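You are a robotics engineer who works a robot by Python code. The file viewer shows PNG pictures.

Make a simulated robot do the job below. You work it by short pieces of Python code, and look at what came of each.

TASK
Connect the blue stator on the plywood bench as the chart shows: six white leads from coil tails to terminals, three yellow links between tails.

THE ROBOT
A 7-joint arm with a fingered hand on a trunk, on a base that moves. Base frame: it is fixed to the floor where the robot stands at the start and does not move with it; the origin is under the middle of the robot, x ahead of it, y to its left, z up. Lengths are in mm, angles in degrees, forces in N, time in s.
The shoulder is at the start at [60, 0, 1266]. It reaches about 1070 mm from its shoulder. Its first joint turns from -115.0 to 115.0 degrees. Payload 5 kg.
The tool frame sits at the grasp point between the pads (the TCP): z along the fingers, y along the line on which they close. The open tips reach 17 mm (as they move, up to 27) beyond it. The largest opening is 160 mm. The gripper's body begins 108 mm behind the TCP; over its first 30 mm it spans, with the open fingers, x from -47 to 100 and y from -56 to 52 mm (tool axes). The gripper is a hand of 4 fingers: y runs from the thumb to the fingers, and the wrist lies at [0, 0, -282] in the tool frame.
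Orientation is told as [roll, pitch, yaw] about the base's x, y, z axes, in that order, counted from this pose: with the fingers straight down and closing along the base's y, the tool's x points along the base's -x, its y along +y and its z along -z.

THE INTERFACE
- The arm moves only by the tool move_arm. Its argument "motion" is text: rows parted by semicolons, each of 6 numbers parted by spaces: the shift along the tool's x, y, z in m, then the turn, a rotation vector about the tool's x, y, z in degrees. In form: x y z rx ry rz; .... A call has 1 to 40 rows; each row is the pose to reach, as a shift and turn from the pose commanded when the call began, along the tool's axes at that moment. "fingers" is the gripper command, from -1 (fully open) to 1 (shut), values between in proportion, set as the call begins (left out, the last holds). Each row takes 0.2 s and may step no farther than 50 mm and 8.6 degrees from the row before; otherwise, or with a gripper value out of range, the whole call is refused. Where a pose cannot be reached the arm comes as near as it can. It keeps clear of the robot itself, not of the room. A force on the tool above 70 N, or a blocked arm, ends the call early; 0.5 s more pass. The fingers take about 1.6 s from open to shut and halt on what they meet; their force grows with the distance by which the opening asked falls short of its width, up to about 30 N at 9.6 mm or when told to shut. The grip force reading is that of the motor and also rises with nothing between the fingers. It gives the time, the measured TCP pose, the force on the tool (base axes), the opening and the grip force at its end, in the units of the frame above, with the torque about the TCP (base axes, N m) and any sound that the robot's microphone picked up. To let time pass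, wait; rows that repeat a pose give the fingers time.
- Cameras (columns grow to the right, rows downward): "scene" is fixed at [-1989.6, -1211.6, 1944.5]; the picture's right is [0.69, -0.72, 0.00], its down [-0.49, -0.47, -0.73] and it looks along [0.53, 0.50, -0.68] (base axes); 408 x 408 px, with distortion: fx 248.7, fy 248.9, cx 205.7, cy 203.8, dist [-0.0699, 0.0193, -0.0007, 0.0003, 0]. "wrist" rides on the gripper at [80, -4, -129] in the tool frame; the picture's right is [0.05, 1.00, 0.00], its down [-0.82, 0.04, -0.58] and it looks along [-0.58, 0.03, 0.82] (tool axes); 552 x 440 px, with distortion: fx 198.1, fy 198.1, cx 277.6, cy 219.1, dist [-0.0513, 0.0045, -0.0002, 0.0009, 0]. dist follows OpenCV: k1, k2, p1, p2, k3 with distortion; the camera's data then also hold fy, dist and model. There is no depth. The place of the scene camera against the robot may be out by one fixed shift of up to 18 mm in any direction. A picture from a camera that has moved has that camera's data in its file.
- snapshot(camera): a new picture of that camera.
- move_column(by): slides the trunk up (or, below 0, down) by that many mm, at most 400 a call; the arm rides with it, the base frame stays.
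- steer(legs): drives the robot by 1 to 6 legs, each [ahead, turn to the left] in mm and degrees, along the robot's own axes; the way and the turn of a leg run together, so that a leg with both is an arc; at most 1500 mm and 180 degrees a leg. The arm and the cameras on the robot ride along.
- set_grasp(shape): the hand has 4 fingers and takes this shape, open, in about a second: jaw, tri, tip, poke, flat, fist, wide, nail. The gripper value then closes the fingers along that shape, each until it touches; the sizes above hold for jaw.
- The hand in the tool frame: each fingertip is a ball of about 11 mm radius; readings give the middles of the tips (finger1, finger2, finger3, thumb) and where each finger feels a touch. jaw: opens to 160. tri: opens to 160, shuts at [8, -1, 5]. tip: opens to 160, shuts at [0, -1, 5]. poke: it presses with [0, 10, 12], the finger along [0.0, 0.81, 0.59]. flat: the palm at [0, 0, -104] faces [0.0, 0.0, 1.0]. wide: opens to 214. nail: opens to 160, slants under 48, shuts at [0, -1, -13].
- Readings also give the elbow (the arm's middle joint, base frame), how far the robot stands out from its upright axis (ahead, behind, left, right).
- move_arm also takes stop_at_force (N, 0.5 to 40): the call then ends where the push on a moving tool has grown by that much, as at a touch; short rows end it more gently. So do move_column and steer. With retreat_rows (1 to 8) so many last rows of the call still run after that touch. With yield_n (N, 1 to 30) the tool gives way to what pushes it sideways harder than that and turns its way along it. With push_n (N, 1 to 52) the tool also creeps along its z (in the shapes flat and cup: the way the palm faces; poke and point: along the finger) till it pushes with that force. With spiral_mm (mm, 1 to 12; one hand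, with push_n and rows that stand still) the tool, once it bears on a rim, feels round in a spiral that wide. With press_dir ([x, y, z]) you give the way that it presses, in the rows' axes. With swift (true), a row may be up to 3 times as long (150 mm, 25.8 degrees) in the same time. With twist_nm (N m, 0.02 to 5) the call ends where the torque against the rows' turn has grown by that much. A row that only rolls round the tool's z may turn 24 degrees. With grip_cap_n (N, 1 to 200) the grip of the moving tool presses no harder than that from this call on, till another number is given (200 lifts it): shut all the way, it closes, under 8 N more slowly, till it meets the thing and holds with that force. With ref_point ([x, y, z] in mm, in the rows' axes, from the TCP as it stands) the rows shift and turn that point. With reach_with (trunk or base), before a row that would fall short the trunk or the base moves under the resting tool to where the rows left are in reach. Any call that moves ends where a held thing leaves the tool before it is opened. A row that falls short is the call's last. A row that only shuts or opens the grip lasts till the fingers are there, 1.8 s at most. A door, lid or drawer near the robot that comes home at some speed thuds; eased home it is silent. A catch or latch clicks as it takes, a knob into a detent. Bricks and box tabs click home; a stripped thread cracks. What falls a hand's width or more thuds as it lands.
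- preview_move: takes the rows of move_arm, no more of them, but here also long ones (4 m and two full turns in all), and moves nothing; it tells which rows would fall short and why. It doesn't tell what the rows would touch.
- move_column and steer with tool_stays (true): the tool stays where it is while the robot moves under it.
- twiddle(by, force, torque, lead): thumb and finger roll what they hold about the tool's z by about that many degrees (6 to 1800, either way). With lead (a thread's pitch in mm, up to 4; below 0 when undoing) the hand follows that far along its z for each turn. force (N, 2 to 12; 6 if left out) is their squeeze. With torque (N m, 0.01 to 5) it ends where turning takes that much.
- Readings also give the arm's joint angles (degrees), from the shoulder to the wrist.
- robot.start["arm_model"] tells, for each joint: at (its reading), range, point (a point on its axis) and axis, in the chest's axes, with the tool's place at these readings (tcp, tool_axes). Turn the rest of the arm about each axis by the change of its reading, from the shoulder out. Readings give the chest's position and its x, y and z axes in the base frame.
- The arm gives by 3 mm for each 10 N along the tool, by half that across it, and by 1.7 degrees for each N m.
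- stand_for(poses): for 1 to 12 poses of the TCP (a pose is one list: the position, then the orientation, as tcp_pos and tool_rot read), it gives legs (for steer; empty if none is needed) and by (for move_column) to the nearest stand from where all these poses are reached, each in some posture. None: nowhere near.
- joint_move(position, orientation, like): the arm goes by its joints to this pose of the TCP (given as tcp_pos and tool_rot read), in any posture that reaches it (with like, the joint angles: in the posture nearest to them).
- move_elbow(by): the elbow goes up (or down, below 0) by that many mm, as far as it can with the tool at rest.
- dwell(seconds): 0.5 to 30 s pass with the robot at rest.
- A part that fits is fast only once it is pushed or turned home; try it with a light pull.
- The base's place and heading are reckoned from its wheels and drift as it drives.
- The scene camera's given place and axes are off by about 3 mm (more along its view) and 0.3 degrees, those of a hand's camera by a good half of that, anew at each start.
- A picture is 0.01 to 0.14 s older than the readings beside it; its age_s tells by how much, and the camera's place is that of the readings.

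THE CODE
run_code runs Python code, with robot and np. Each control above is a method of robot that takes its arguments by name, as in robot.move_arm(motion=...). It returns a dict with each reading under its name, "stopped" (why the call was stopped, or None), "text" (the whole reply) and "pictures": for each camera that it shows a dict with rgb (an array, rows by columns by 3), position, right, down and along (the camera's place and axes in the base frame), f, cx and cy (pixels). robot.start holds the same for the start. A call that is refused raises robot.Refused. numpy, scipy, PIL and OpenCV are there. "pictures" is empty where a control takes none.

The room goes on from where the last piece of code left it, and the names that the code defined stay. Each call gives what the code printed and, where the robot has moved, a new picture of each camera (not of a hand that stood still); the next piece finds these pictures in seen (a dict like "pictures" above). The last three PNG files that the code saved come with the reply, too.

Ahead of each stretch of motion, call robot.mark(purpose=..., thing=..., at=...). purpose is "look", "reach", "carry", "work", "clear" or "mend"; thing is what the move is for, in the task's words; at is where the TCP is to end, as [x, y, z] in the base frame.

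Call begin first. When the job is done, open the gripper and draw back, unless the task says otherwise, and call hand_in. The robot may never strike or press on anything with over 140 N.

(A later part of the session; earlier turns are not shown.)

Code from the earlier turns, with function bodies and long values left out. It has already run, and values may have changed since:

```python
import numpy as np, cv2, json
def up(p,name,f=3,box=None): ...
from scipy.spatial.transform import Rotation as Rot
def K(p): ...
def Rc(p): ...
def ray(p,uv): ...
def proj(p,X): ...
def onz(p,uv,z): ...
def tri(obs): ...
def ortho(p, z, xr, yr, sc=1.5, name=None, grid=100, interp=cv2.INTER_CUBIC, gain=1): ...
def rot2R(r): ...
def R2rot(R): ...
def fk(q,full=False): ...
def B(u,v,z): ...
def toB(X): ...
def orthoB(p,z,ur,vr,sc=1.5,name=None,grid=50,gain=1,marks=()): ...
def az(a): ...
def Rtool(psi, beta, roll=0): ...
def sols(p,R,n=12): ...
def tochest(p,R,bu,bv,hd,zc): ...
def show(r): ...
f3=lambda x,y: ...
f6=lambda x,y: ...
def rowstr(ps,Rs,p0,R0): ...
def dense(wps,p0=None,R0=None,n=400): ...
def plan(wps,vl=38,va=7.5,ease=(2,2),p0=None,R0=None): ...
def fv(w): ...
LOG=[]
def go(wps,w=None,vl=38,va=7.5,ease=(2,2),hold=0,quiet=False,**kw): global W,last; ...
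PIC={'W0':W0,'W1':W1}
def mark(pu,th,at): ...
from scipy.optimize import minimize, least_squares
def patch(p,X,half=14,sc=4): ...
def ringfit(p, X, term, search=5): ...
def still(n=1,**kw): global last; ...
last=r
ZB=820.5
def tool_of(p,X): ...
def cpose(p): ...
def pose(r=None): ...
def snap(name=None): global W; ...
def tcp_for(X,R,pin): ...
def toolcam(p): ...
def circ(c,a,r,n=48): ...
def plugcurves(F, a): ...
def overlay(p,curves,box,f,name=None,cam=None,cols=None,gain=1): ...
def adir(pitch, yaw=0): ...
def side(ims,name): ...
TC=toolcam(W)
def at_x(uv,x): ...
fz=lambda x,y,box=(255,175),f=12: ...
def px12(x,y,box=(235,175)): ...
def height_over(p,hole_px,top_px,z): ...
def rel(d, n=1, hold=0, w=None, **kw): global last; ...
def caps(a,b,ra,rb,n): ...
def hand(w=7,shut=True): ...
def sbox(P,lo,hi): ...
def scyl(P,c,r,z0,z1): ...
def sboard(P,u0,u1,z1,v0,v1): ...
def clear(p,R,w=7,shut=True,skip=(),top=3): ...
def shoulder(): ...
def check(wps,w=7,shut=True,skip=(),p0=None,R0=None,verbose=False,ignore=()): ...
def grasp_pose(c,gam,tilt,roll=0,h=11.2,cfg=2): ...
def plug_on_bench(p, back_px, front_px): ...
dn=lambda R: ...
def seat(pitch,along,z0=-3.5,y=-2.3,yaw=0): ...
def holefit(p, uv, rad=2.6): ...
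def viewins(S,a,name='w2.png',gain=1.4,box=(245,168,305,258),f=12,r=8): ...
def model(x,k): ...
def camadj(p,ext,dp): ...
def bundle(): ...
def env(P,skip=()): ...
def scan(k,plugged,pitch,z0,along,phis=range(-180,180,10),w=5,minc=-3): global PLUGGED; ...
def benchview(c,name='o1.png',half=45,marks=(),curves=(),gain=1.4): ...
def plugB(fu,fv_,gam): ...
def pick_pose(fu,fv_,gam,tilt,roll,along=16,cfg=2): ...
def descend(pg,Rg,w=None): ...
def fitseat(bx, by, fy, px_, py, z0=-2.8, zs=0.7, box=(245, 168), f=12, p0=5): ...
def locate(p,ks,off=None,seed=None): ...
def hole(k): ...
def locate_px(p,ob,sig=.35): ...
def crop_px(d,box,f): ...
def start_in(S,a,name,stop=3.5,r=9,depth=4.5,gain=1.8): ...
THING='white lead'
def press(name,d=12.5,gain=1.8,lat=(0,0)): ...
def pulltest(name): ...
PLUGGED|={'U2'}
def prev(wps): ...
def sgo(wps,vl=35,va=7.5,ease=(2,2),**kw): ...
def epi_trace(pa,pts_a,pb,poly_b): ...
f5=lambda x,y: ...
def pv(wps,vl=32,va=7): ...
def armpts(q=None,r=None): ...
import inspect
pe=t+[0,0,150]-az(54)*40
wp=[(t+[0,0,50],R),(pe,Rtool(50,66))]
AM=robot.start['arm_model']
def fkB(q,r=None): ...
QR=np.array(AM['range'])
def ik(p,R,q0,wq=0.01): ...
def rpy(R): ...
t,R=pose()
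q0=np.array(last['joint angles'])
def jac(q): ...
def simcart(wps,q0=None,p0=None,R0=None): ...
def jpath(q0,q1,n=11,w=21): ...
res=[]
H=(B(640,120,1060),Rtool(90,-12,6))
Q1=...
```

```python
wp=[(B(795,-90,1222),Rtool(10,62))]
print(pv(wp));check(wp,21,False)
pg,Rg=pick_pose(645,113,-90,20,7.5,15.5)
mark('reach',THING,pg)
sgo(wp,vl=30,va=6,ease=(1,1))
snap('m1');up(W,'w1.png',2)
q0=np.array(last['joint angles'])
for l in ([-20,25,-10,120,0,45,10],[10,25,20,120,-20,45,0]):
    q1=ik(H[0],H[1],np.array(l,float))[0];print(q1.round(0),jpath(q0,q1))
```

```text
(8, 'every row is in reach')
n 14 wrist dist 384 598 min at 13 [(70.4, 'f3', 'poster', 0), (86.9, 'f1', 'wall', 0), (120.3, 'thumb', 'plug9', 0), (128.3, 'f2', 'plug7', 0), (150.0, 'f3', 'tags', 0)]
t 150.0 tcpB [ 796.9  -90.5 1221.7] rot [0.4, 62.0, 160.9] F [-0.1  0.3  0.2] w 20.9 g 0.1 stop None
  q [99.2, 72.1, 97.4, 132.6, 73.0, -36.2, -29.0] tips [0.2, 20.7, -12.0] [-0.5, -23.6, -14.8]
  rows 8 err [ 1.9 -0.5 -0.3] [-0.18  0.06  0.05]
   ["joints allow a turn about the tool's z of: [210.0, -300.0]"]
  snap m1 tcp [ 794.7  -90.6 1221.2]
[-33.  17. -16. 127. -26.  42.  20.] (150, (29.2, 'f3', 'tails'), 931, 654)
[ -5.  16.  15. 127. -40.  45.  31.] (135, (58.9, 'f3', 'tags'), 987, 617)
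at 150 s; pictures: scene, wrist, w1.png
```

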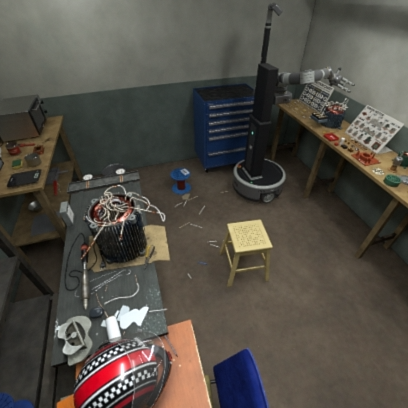

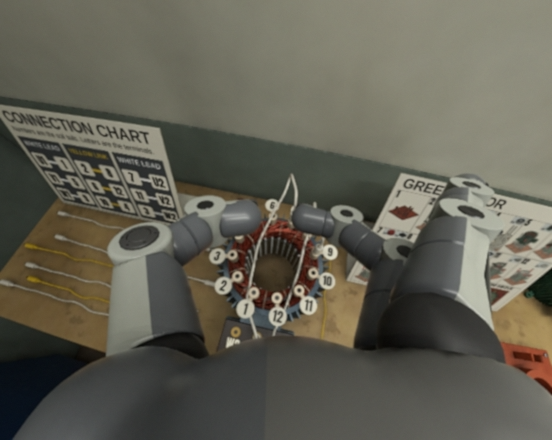

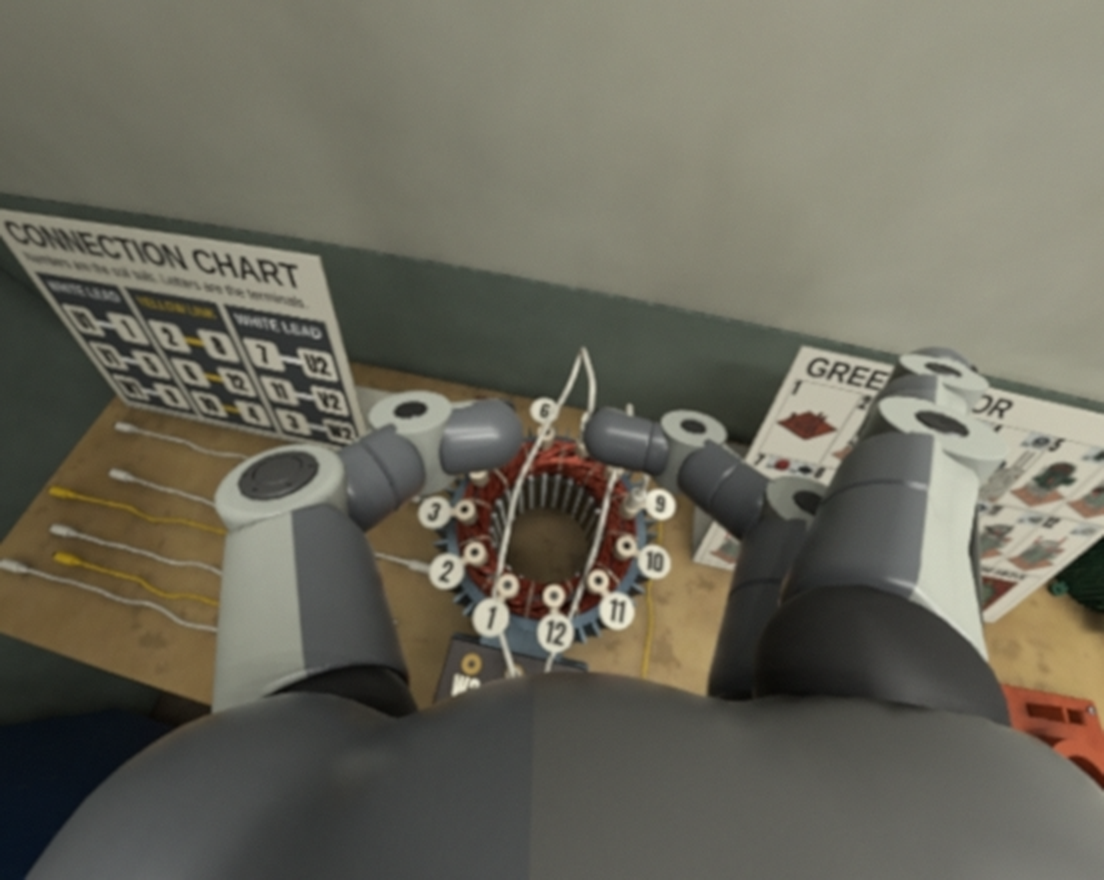

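```python
q0=np.array(last['joint angles'])
for Hh in [(B(640,130,1100),Rtool(90,-12,6)),(B(640,130,1100),Rtool(90,0,6)),(B(620,140,1140),Rtool(80,0,6)),(B(640,130,1060),Rtool(80,5,6))]:
  for l in ([-20,25,-10,120,0,45,10],[10,25,20,120,-20,45,0],[30,25,40,120,-40,45,20]):
    q1,e=ik(Hh[0],Hh[1],np.array(l,float));Q,em=simcart([(pg+[0,0,40],Rg),(pg,Rg)],q1)
    print(toB(Hh[0]),q1.round(0),jpath(q0,q1),'then',Q[-1].round(0))
```

```text
[ 640.  130. 1100.] [-31.  12. -12. 125. -29.  50.  19.] (162, (34.3, 'f3', 'tags'), 958, 649) then [-42.  55. -19. 119. -29.  15.  53.]
[ 640.  130. 1100.] [ -2.  12.  19. 125. -39.  52.  27.] (137, (76.0, 'f3', 'tags'), 1016, 607) then [-25.  52.  -2. 119. -69.  26.  81.]
[ 640.  130. 1100.] [ 19.  16.  42. 125. -48.  55.  33.] (148, (118.1, 'f3', 'plug7'), 1053, 597) then [ -8.  54.  17. 119. -90.  42.  86.]
[ 640.  130. 1100.] [-21.   9. -10. 128. -11.  43.   0.] (144, (9.2, 'f3', 'tags'), 971, 570) then [-44.  56. -22. 119. -17.  14.  42.]
[ 640.  130. 1100.] [  8.  10.  21. 128. -19.  44.   8.] (126, (63.2, 'f3', 'tags'), 1033, 512) then [-32.  53.  -9. 119. -57.  21.  74.]
[ 640.  130. 1100.] [ 32.  13.  47. 128. -30.  45.  17.] (132, (117.4, 'f3', 'plug7'), 1077, 496) then [-13.  53.  11. 119. -85.  37.  86.]
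[ 620.  140. 1140.] [-23.   3.  -9. 128. -16.  51.  14.] (170, (21.2, 'f3', 'tags'), 994, 593) then [-42.  55. -19. 119. -27.  15.  51.]
[ 620.  140. 1140.] [  7.   3.  22. 128. -19.  51.  16.] (144, (72.2, 'f3', 'tags'), 1056, 531) then [-27.  53.  -4. 119. -66.  25.  79.]
[ 620.  140. 1140.] [ 29.   4.  45. 128. -22.  51.  19.] (135, (114.3, 'f3', 'plug7'), 1099, 499) then [-12.  54.  13. 119. -86.  38.  86.]
[ 640.  130. 1060.] [-18.  13.  -9. 131.   1.  34.   2.] (116, (-3.4, 'f3', 'tags'), 954, 546) then [-46.  56. -24. 119.  -9.  14.  35.]
[ 640.  130. 1060.] [  9.  14.  19. 131. -13.  34.  15.] (113, (37.1, 'f3', 'tags'), 1011, 492) then [-37.  54. -13. 119. -46.  18.  66.]
[ 640.  130. 1060.] [ 32.  18.  45. 131. -29.  35.  29.] (127, (84.8, 'f3', 'tags'), 1048, 488) then [-18.  53.   7. 119. -80.  33.  85.]
at 150 s; pictures: none, as the robot has not moved
```

```python
Hh=(B(640,130,1095),Rtool(90,0,6))
q1,e=ik(Hh[0],Hh[1],np.array([20,11,34,128,-24,44,12.]));print(q1.round(0),jpath(q0,q1))
r=robot.joint_move(position=[float(x) for x in Hh[0]],orientation=[float(x) for x in rpy(Hh[1])],like=[float(x) for x in q1])
last=r;show(r);LOG.append({k:v for k,v in r.items() if k!='pictures'})
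snap('m2');up(W,'w1.png',2)
```

```text
[ 20.  11.  34. 128. -24.  43.  13.] (126, (91.2, 'f3', 'tags'), 1055, 500)
t 154.8 tcpB [ 639.3  129.1 1094.8] rot [5.8, 0.0, -119.3] F [ 0.4 -1.1  0.2] w 20.9 g 0.1 stop None
  q [22.4, 12.0, 36.5, 127.8, -25.5, 43.7, 13.4] tips [0.2, 20.7, -12.0] [-0.5, -23.6, -14.8]
  snap m2 tcp [ 639.8  129.7 1095.2]
at 155 s; pictures: scene, wrist, w1.png
```

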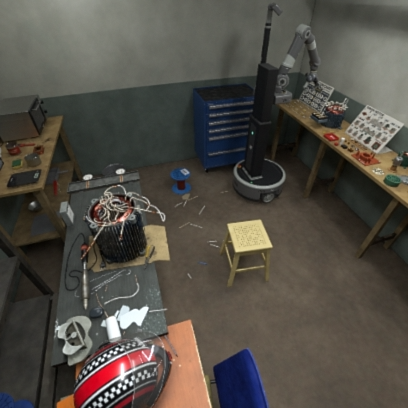

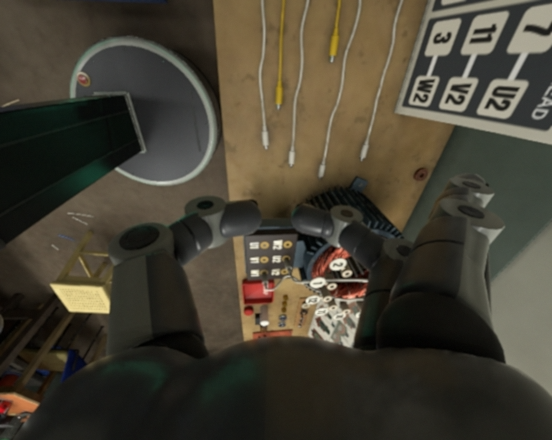

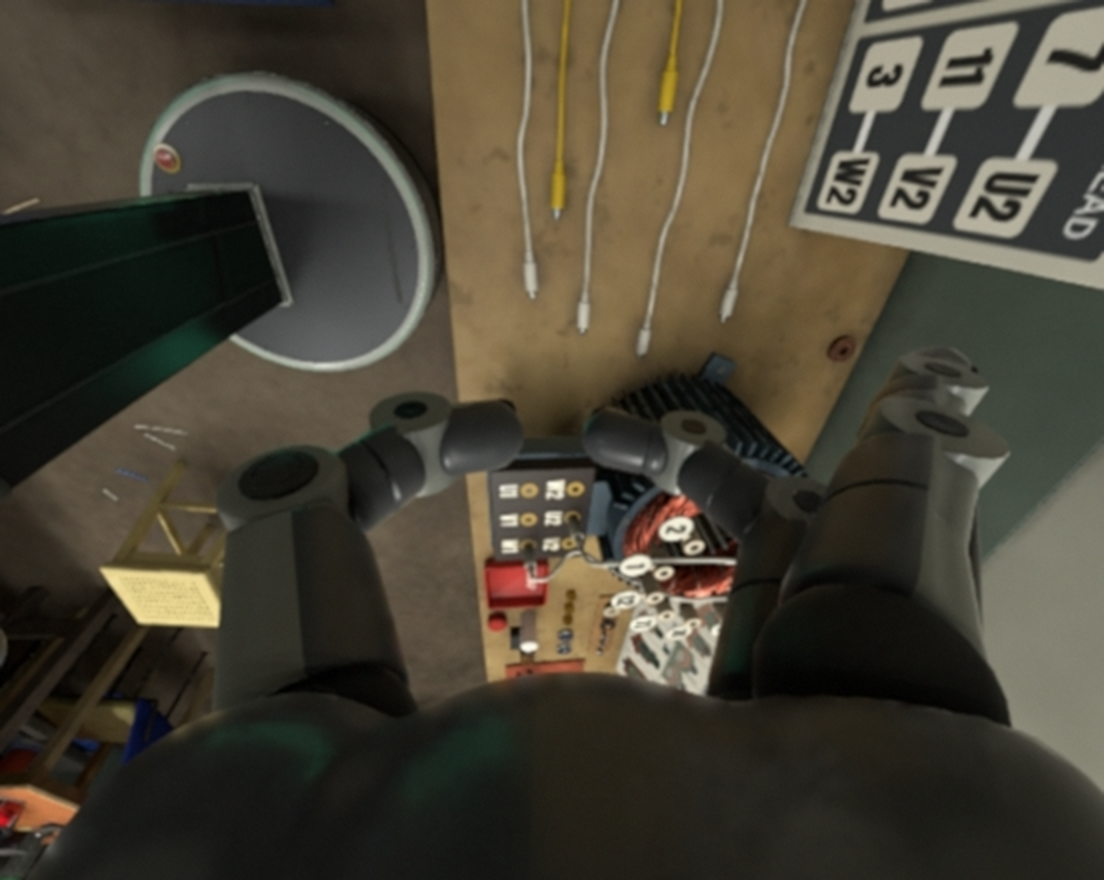

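```python
im=orthoB(W,ZB+5.7,(610,890),(20,300),4,None,grid=20,gain=1.4);im.save('o1.png')
side([overlay(W,[],(235,225,345,310),8,gain=1.6),overlay(PIC['m1'],[],(220,265,330,350),8,gain=1.4)],'w2.png')
```

```text
at 155 s; pictures: o1.png, w2.png
```

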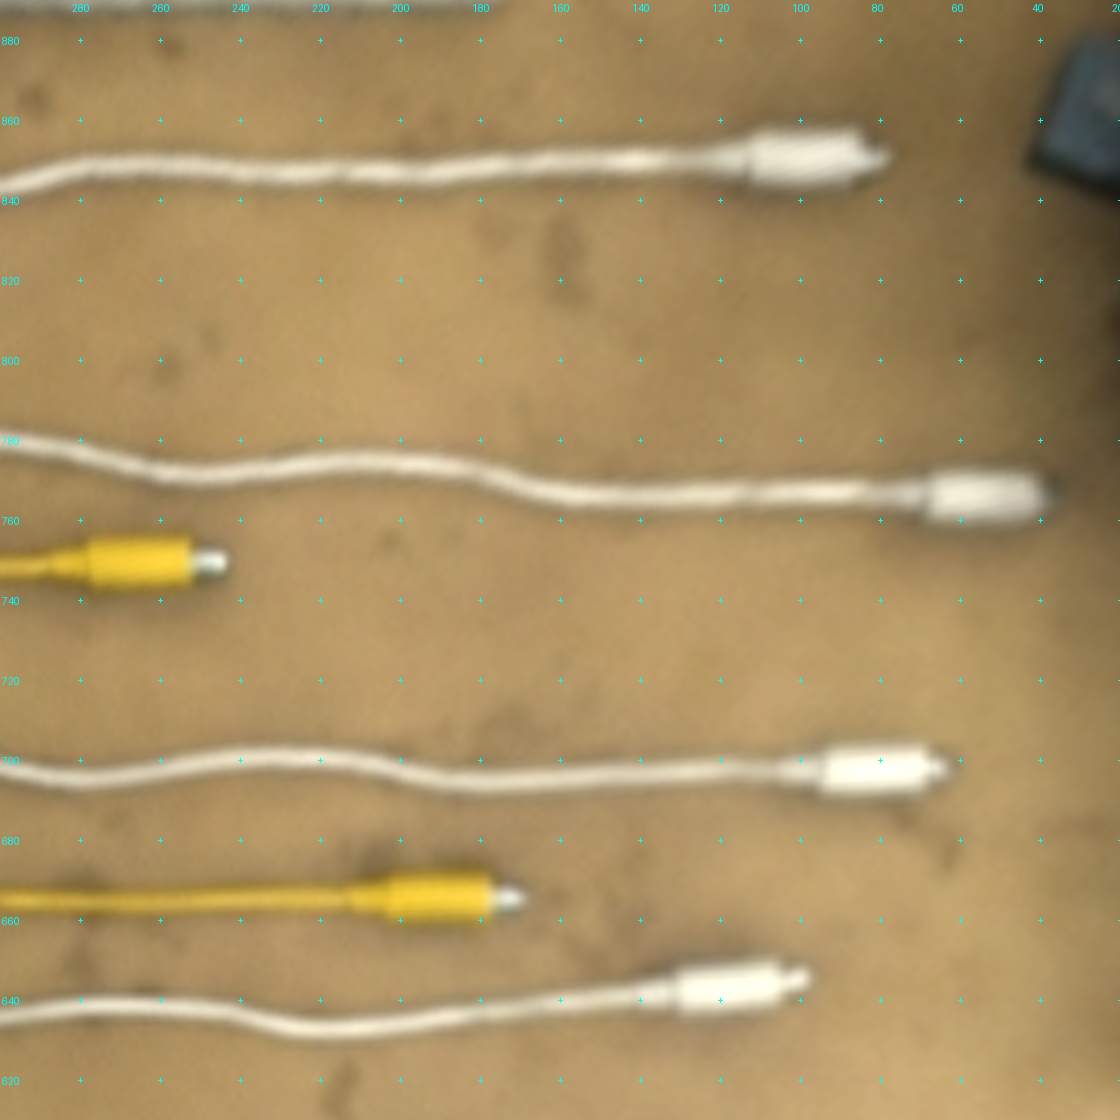

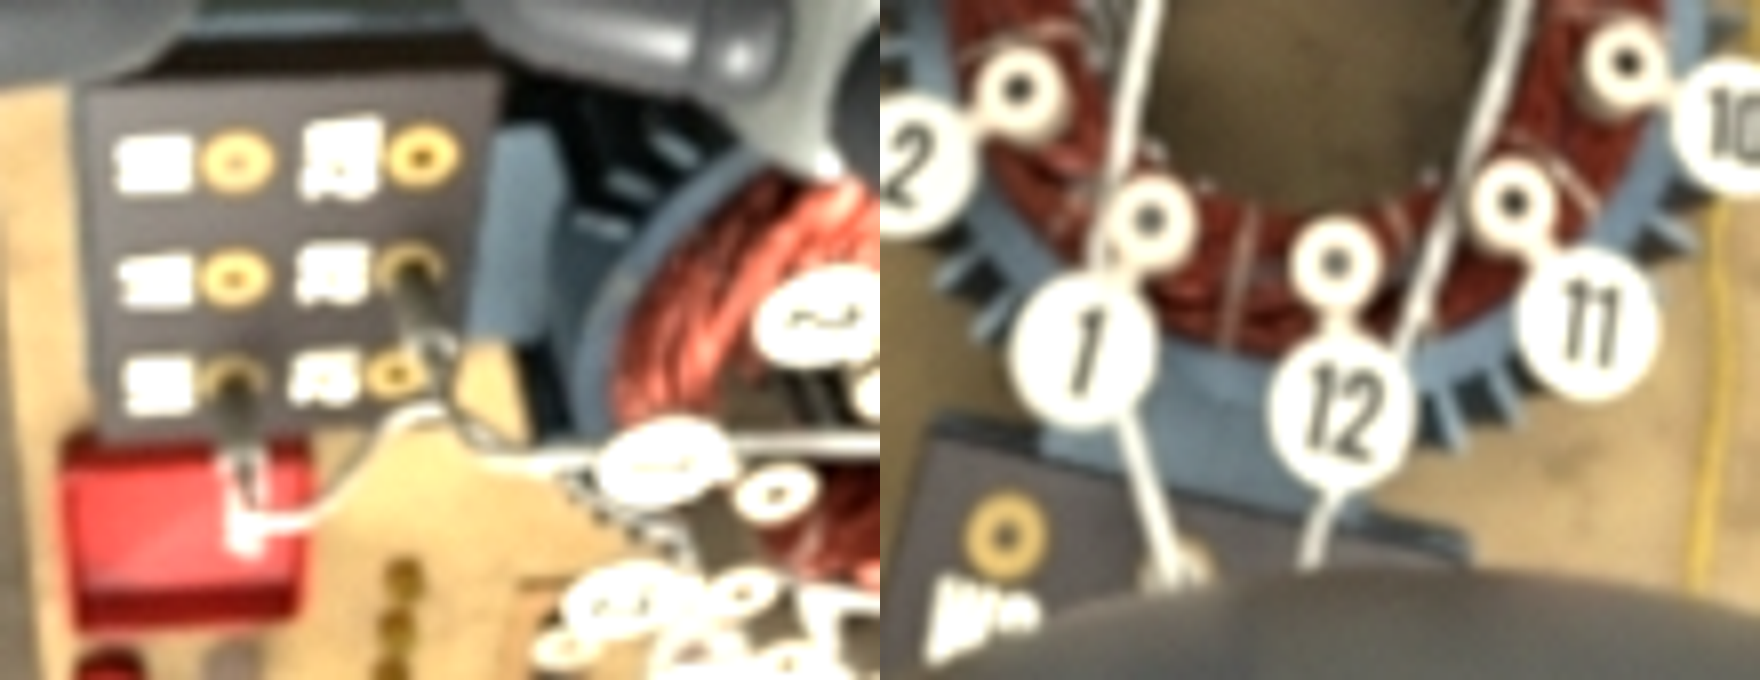

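```python
def onv(p,uv,v):
    o=toB(p['position']);d=toB(ray(p,uv));return o+d*(v-o[1])/d[1]
for xy in [(240,440),(245,550),(310,520),(380,430),(440,410),(520,450),(620,520),(690,560)]:
    uv=(235+xy[0]/8-.5,225+xy[1]/8-.5);print(xy,onv(W,uv,-130).round(0),onv(W,uv,-115).round(0))
pg,Rg=pick_pose(645,108,-84,20,7.5,17.5)
wp=[(pg+[0,0,45],Rg)];check(wp,20,False);print(pv(wp))
mark('reach',THING,pg)
sgo(wp,vl=35,va=6,ease=(1,2),w=19.5)
snap('h3');benchview((645,120),curves=plugB(645,108,-84));up(W,'w1.png',2)
```

```text
(240, 440) [ 639. -130.  961.] [ 639. -115.  972.]
(245, 550) [ 639. -130.  993.] [ 638. -115. 1003.]
(310, 520) [ 656. -130.  986.] [ 654. -115.  996.]
(380, 430) [ 676. -130.  960.] [ 674. -115.  971.]
(440, 410) [ 693. -130.  954.] [ 690. -115.  966.]
(520, 450) [ 712. -130.  969.] [ 708. -115.  980.]
(620, 520) [ 733. -130.  991.] [ 728. -115. 1001.]
(690, 560) [ 748. -130. 1004.] [ 742. -115. 1013.]
n 16 wrist dist 404 436 min at 5 [(46.6, 'thumb', 'bench', 15), (83.5, 'f3', 'tags', 6), (91.2, 'f3', 'stator', 10), (108.8, 'f3', 'coil', 8), (113.4, 'f3', 'tails', 5)]
(10, 'every row is in reach')
t 156.9 tcpB [644.9 126.1 870.8] rot [8.1, -19.6, -116.1] F [-0.1 -0.5 -0.8] w 20.8 g 0.0 stop None
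  q [-21.1, 45.1, 2.6, 123.9, -75.2, 28.9, 77.2] tips [0.2, 20.7, -12.0] [-0.5, -23.6, -14.8]
  rows 8 err [-0.2  1.5  2.2] [ 0.15 -0.2   0.16]
   ["joints allow a turn about the tool's z of: [220.0, -250.0]"]
  snap h3 tcp [644.1 126.  869. ]
at 157 s; pictures: scene, wrist, o1.png, w1.png
```

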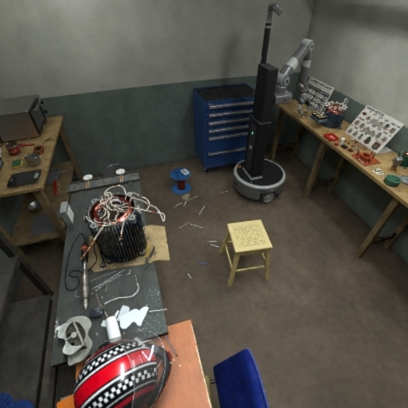

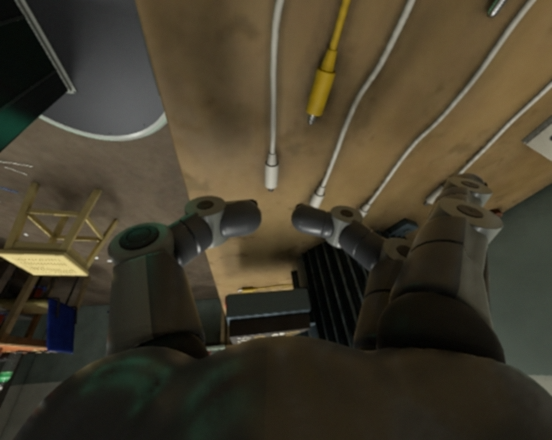

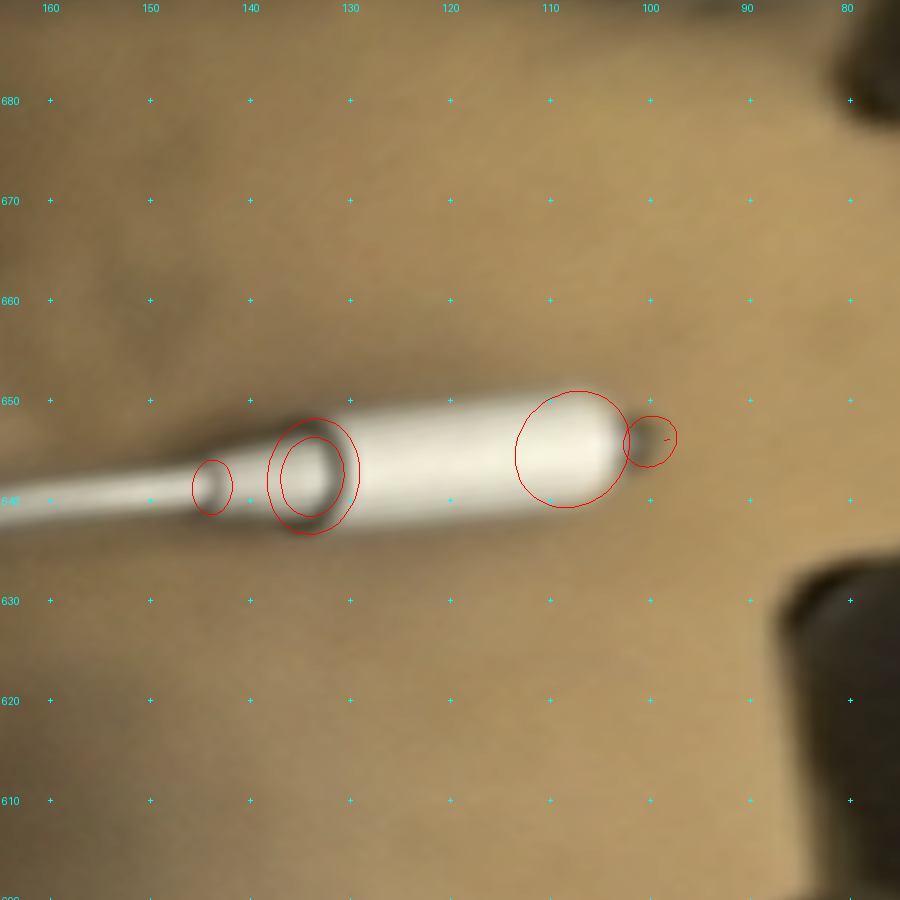

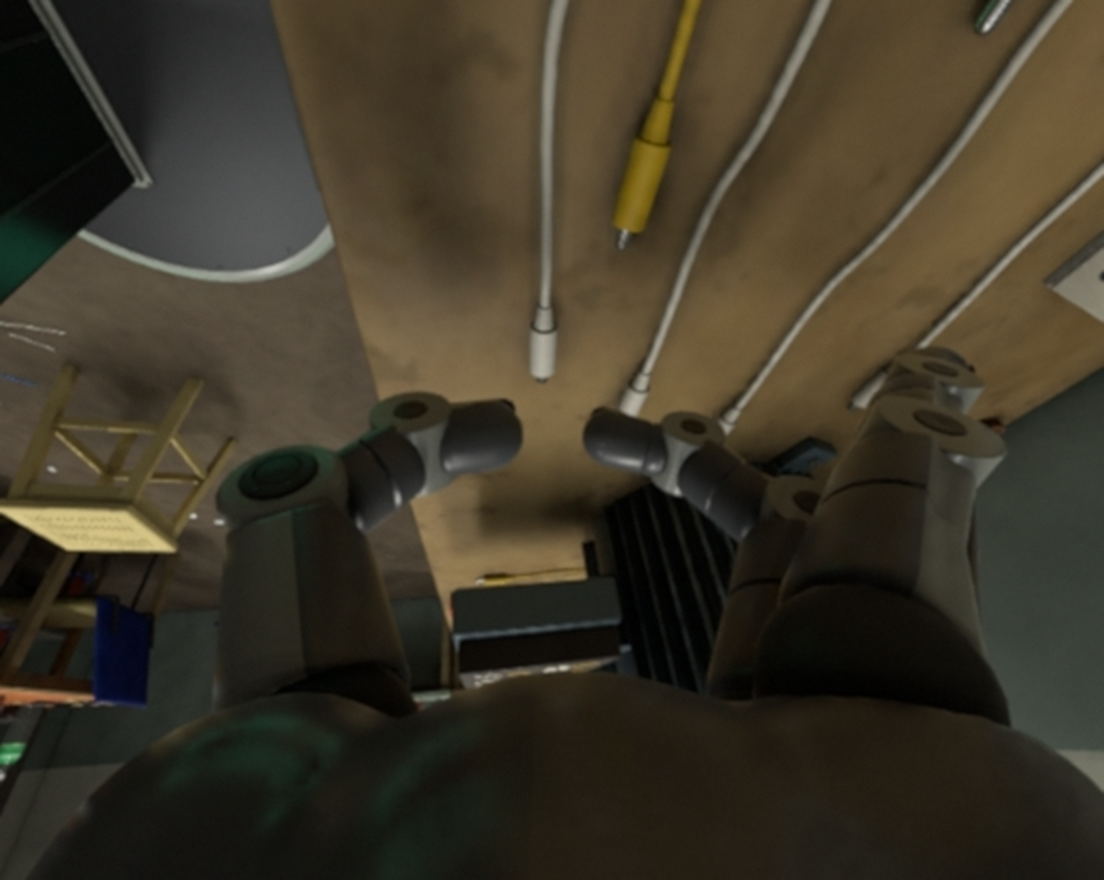

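```python
pg,Rg=pick_pose(645,108.3,-84.5,20,7.5,17.5)
mark('reach',THING,pg)
descend(pg,Rg)
snap('g3');side([overlay(W,[],(215,160,335,260),6,gain=1.8)],'w2.png')
```

```text
["joints allow a turn about the tool's z of: [220.0, -250.0]"]
t 159.3 tcpB [644.6 124.6 823.4] rot [7.9, -20.1, -117.1] F [-1.8  0.2  1.2] w 20.7 g 0.1 stop stopped in row 4: the force on the tool changed by as much as was asked; the commanded pose now lies on the row's line, as far along as the tool got
  q [-24.1, 52.3, -0.3, 120.5, -78.5, 26.0, 84.8] tips [0.2, 20.7, -12.0] [-0.2, -22.4, -13.6]
  rows 4 err [-0.6 -0.3  5.8] [-0.22  0.19 -0.41]
   ['touch: [-, -, -, [8.9, -23.2, -3.1]]', "joints allow a turn about the tool's z of: [220.0, -250.0]", "stopped in row 4: the force on the tool changed by as much as was asked; the commanded pose now lies on the row's line, as far along as the tool got"]
  expected z 823.6 torque [0.04, 0.01, -0.01] [[30.0, 123.6, -13.0], [0.2, 20.7, -12.0], [-29.8, 125.3, -15.2], [-0.2, -22.4, -13.6]]
  snap g3 tcp [644.6 125.7 823.3]
at 159 s; pictures: scene, wrist, w2.png
```

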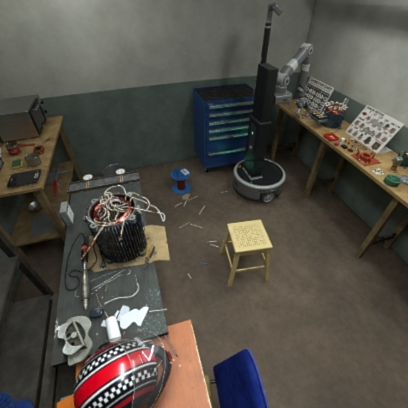

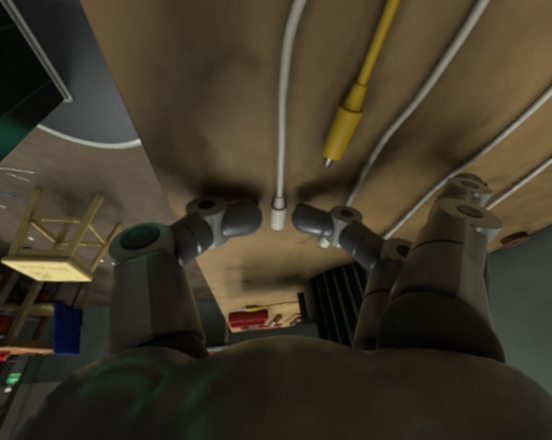

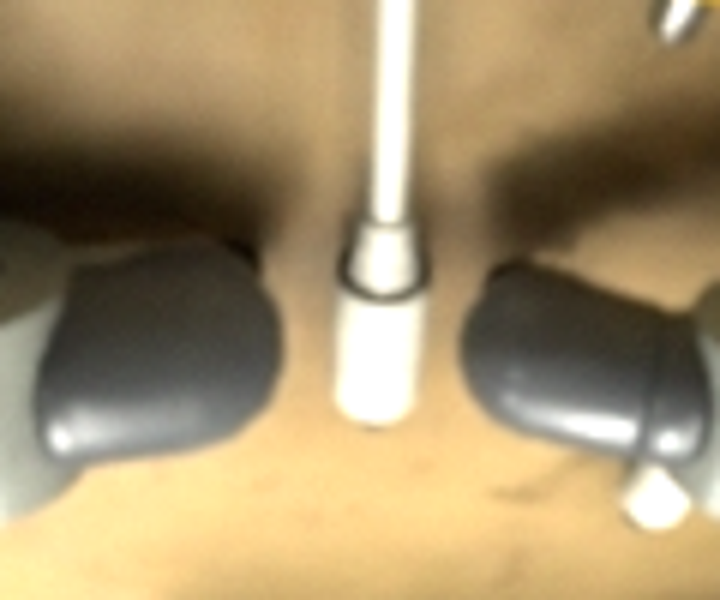

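```python
mark('reach',THING,pose()[0])
still(3,fingers=1,push_n=4,press_dir=dn(Rg),grip_cap_n=7)
t,R=pose();mark('carry',THING,t+[0,0,40])
go([(t+B(0,-4,40),Rg)],vl=10,ease=(1,1))
snap('l3');side([overlay(W,[],(245,168,305,258),12,gain=1.8)],'w2.png')
```

```text
t 161.4 tcpB [645.6 124.2 823.8] rot [8.2, -20.0, -117.1] F [-0.5  0.7  3.7] w 5.1 g 6.7 stop None
  q [-24.4, 52.3, -0.6, 120.5, -78.9, 25.7, 85.6] tips [0.0, 11.5, -11.5] [-0.5, -16.1, -14.3]
   ['touch: [[33.0, 106.8, 7.6], [-2.4, 4.3, -2.2], -, [-1.8, -7.3, -2.9]]']
t 162.9 tcpB [643.7 120.1 859.6] rot [7.8, -19.8, -117.0] F [ 0.7 -0.8 -0.8] w 4.8 g 7.3 stop None
  q [-21.4, 46.3, 1.8, 123.4, -74.6, 28.4, 77.7] tips [0.0, 11.5, -11.5] [-0.5, -16.1, -14.3]
  rows 6 err [-1.9 -0.2 -4.2] [ 0.09  0.14 -0.34]
   ['touch: [-, [-2.2, 4.6, -3.2], -, [-0.9, -6.8, -2.6]]', "joints allow a turn about the tool's z of: [220.0, -250.0]"]
  snap l3 tcp [644.2 121.5 862.3]
at 163 s; pictures: scene, wrist, w2.png
```

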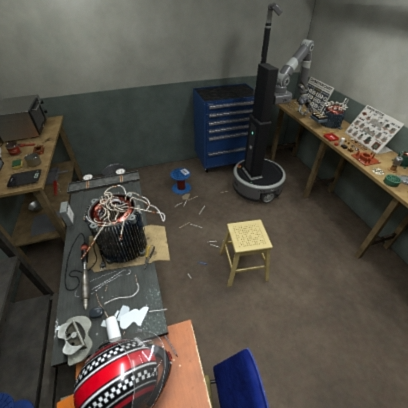

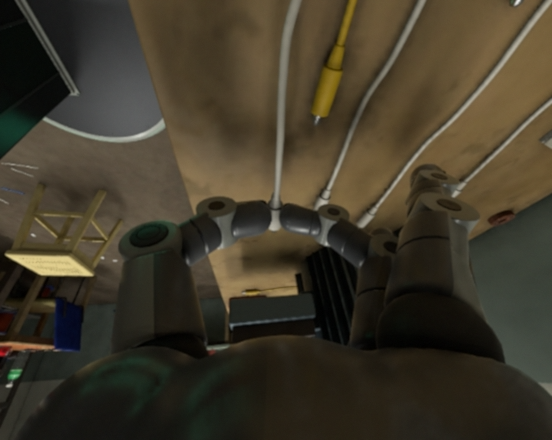

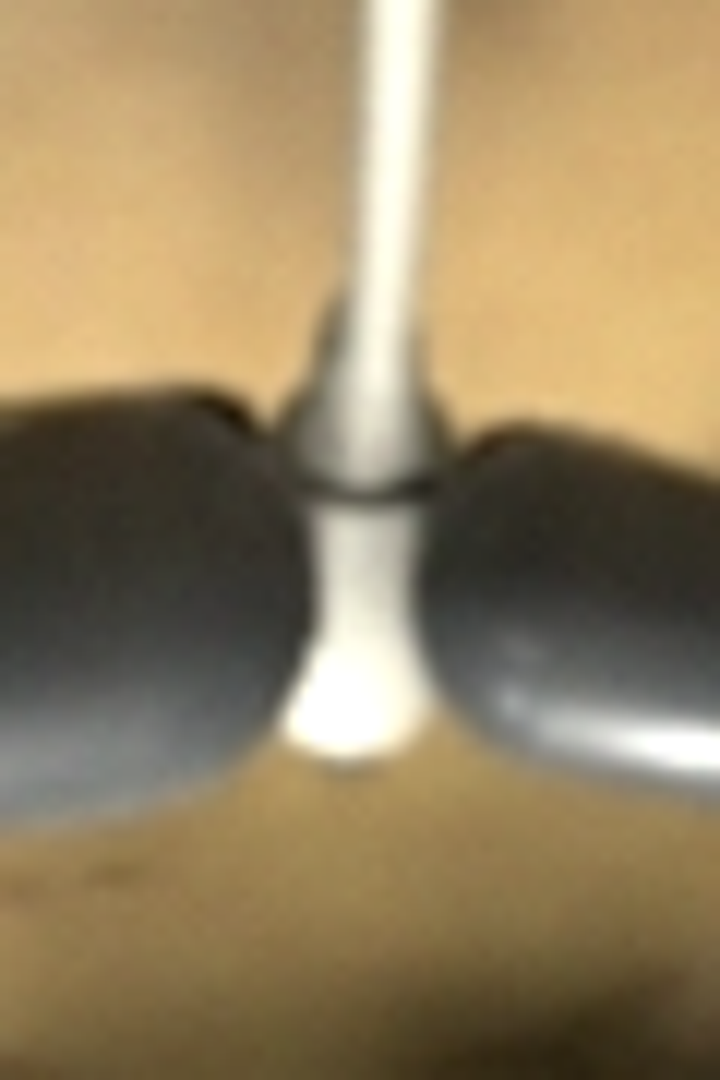

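```python
wp=[(B(650,80,980),Rtool(75,-5,3)),(B(665,-30,1075),Rtool(42,40)),(B(678,-122,1045),Rtool(18,76))]
check(wp,5);print(pv(wp));Q,em=simcart(wp);print(Q[::6].round(0),Q[-1].round(0),em)
PLUGGED
scan('V2',PLUGGED,10,-2.8,19,range(-20,60,5),minc=-8)
```

```text
n 42 wrist dist 337 434 min at 35 [(-0.8, 'f3', 'tags', 14), (18.4, 'f3', 'tails', 18), (28.5, 'f3', 'stator', 9), (29.3, 'f3', 'coil', 13), (45.1, 'f1', 'bench', 0)]
(20, 'every row is in reach')
[[-19.  44.   3. 124. -72.  29.  75.]
 [ -0.  34.  15. 126. -54.  32.  56.]
 [ 19.  26.  26. 128. -37.  32.  41.]
 [ 43.  22.  40. 132. -19.  25.  26.]
 [ 72.  25.  58. 135.  -3.  22.  11.]
 [ 91.  35.  68. 136.   3.  20.   4.]
 [103.  50.  71. 139.   5.  10.  -2.]
 [112.  69.  70. 140.   8.   1. -11.]
 [112.  74.  57. 139. -74. -21.  73.]] [112.  76.  56. 138. -74. -24.  74.] 14.675685116149793
V2 pitch 10 -5:-5 thumb-plugU2 | 0:-1 thumb-plugU2 | 5:2 thumb-plugU2 | 10:6 thumb-plugU2 | 15:9 thumb-plugU2 | 20:10 thumb-board | 25:9 thumb-plugW1 | 30:5 thumb-plugW1 | 35:1 thumb-plugW1 | 40:-3 thumb-plugW1 | 45:-7 thumb-plugW1
at 163 s; pictures: scene, wrist
```

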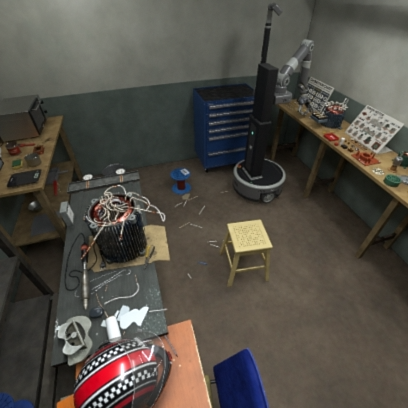

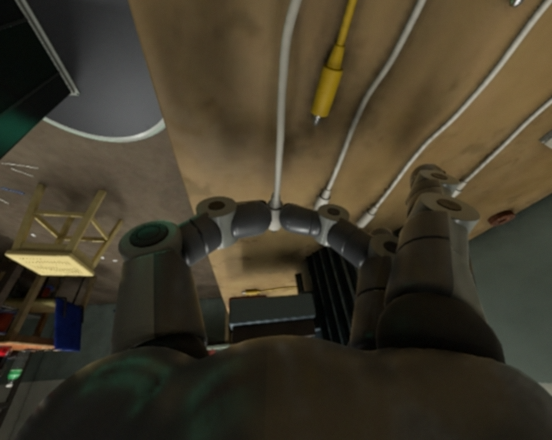

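```python
wp=[(B(640,95,1010),Rtool(75,-5,3)),(B(668,-30,1095),Rtool(44,38)),(B(680,-122,1040),Rtool(20,76))]
check(wp,5);print(pv(wp))
mark('carry',THING,wp[-1][0])
sgo(wp,vl=30,va=6,ease=(2,2),stop_at_force=None) if False else sgo(wp,vl=30,va=6,ease=(2,2))
snap('c3');up(W,'w1.png',2);side([overlay(W,[],(245,168,305,258),12,gain=1.5),overlay(W,[],(230,220,320,355),8,gain=1.5)],'w2.png')
```

```text
n 43 wrist dist 348 434 min at 36 [(24.4, 'f3', 'tags', 15), (39.2, 'f3', 'tails', 20), (45.3, 'f1', 'bench', 0), (57.1, 'thumb', 'plugW1', 42), (58.4, 'thumb', 'plugU2', 42)]
(21, 'every row is in reach')
t 169.1 tcpB [ 683.1 -124.1 1038.1] rot [-0.2, 75.7, 170.6] F [0.2 0.1 0.3] w 2.9 g 3.3 stop None
  q [84.6, 53.6, 30.9, 135.5, 84.1, 61.0, -115.3] tips [0.4, 10.6, -10.9] [-0.5, -16.1, -14.3]
  rows 24 err [ 3.1 -2.1 -1.9] [0.1  0.29 0.29]
   ['touch: [-, [-4.6, 3.5, -2.2], -, [-4.1, -7.5, -2.6]]', "joints allow a turn about the tool's z of: [290.0, -60.0]"]
  snap c3 tcp [ 682.8 -122.5 1038.6]
at 169 s; pictures: scene, wrist, w1.png, w2.png
```

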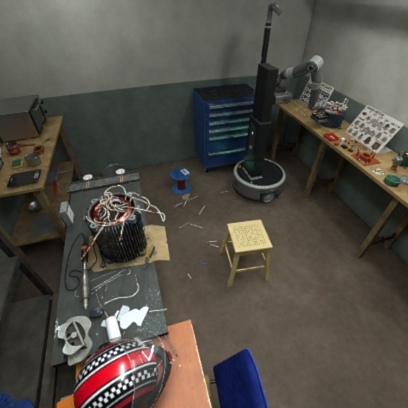

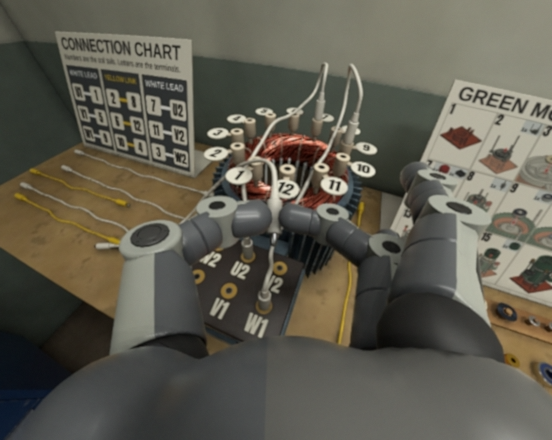

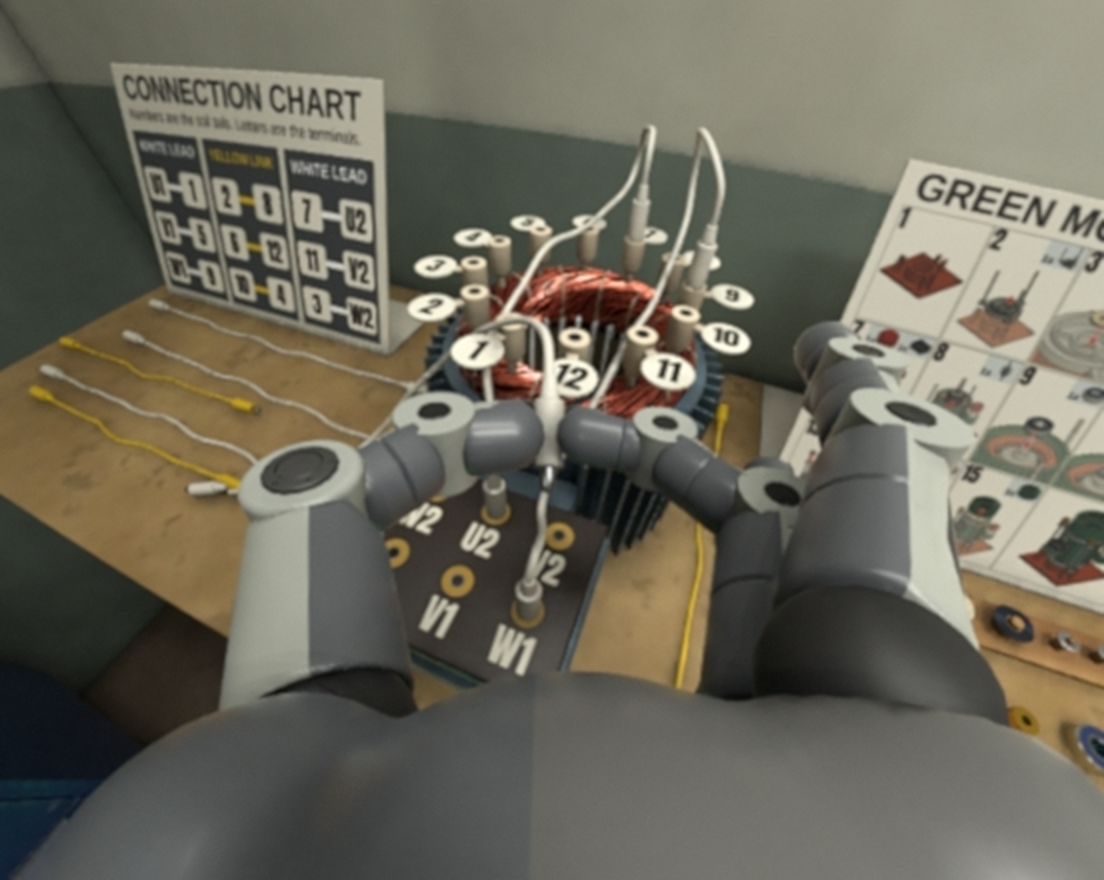

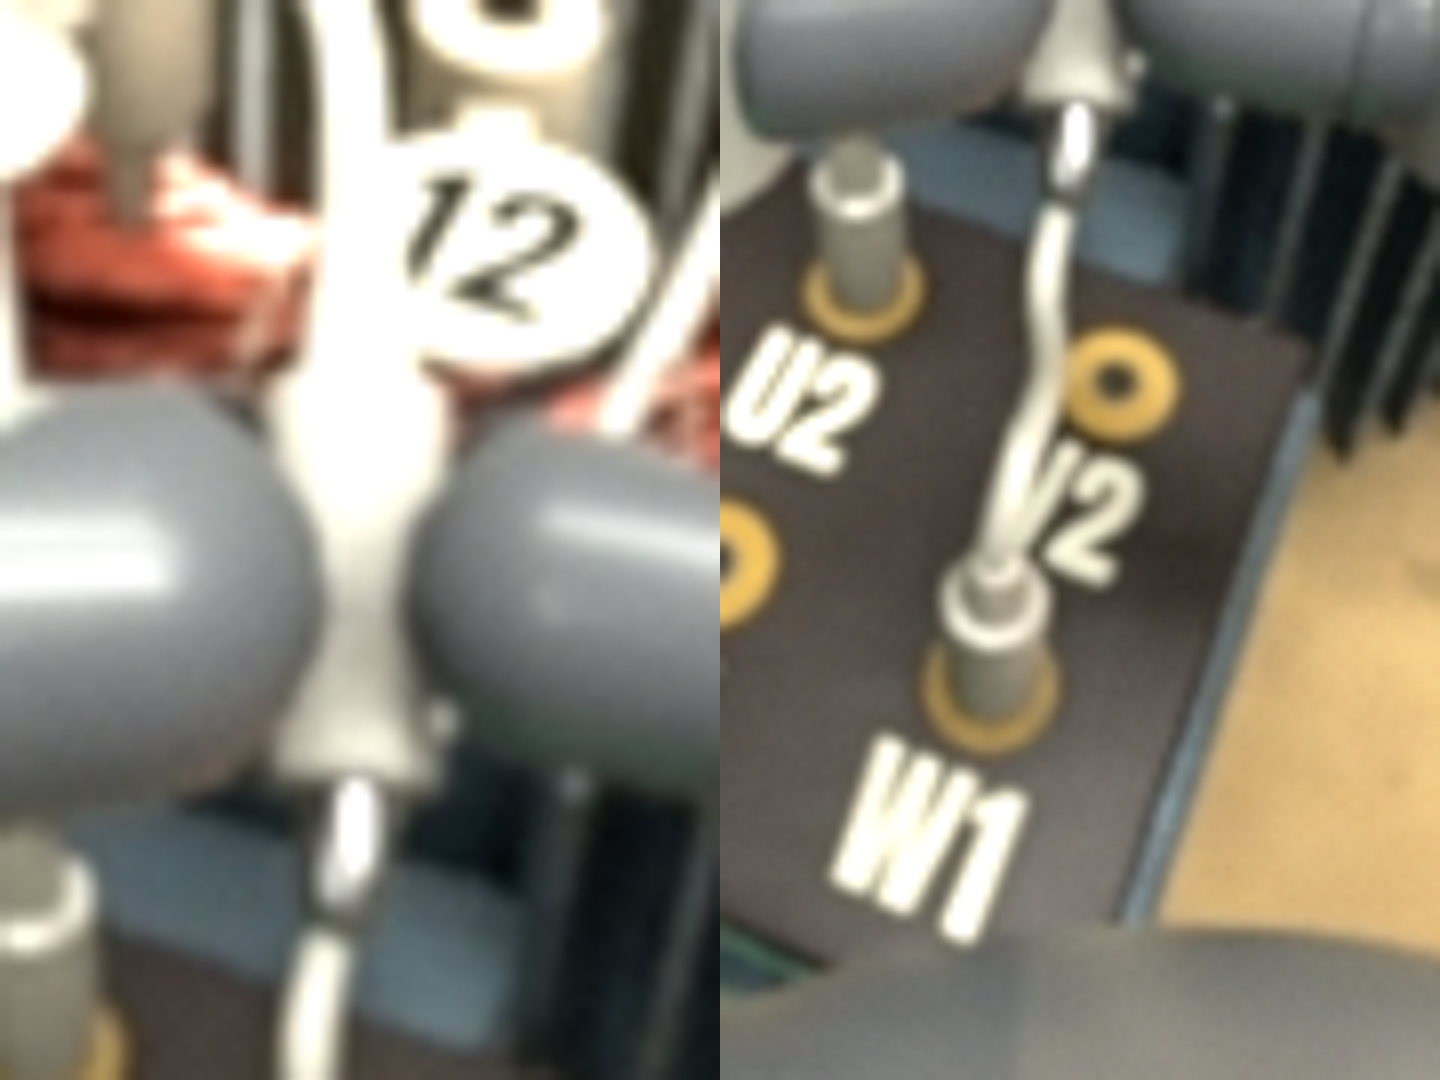

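```python
F,a,PIN=fitseat(358,np.nan,785,345,935,p0=-10);print(F,a,PIN)
ims=[overlay(W,plugcurves(F,a),(245,168,305,258),12,cam=TC,gain=1.0),overlay(W,[],(245,168,305,258),12,gain=1.0)]
side(ims,'w2.png')
box=(230,220)
cA=[(235+x/8-.5,225+y/8-.5) for x,y in [(245,550),(310,520),(380,430),(440,410),(520,450)]]
cB=[(230+(x-720)/8-.5,220+y/8-.5) for x,y in [(995,600),(1005,500),(1020,450),(1045,380),(1045,300),(1050,230),(1075,160),(1130,65)]]
X=epi_trace(PIC['m2'],cA,W,cB)
```

```text
seat pitch,along,z0,y,yaw [-33.5  16.4  -2.8  -2.7   1.1] res [ 0.   0.1 -0.  -0.1]
[-13.63906497  -2.41934103 -11.83736971] [-0.83360058  0.01834997 -0.55206282] [-21.97507073  -2.23584135 -17.35799791]
[ 639. -130.  993.] 0.0 | [ 655. -127.  988.] 0.2 | [ 675. -121.  967.] 0.0 | [ 690. -116.  966.] 0.1 | [ 709. -118.  978.] 0.2 |
at 169 s; pictures: w2.png
```

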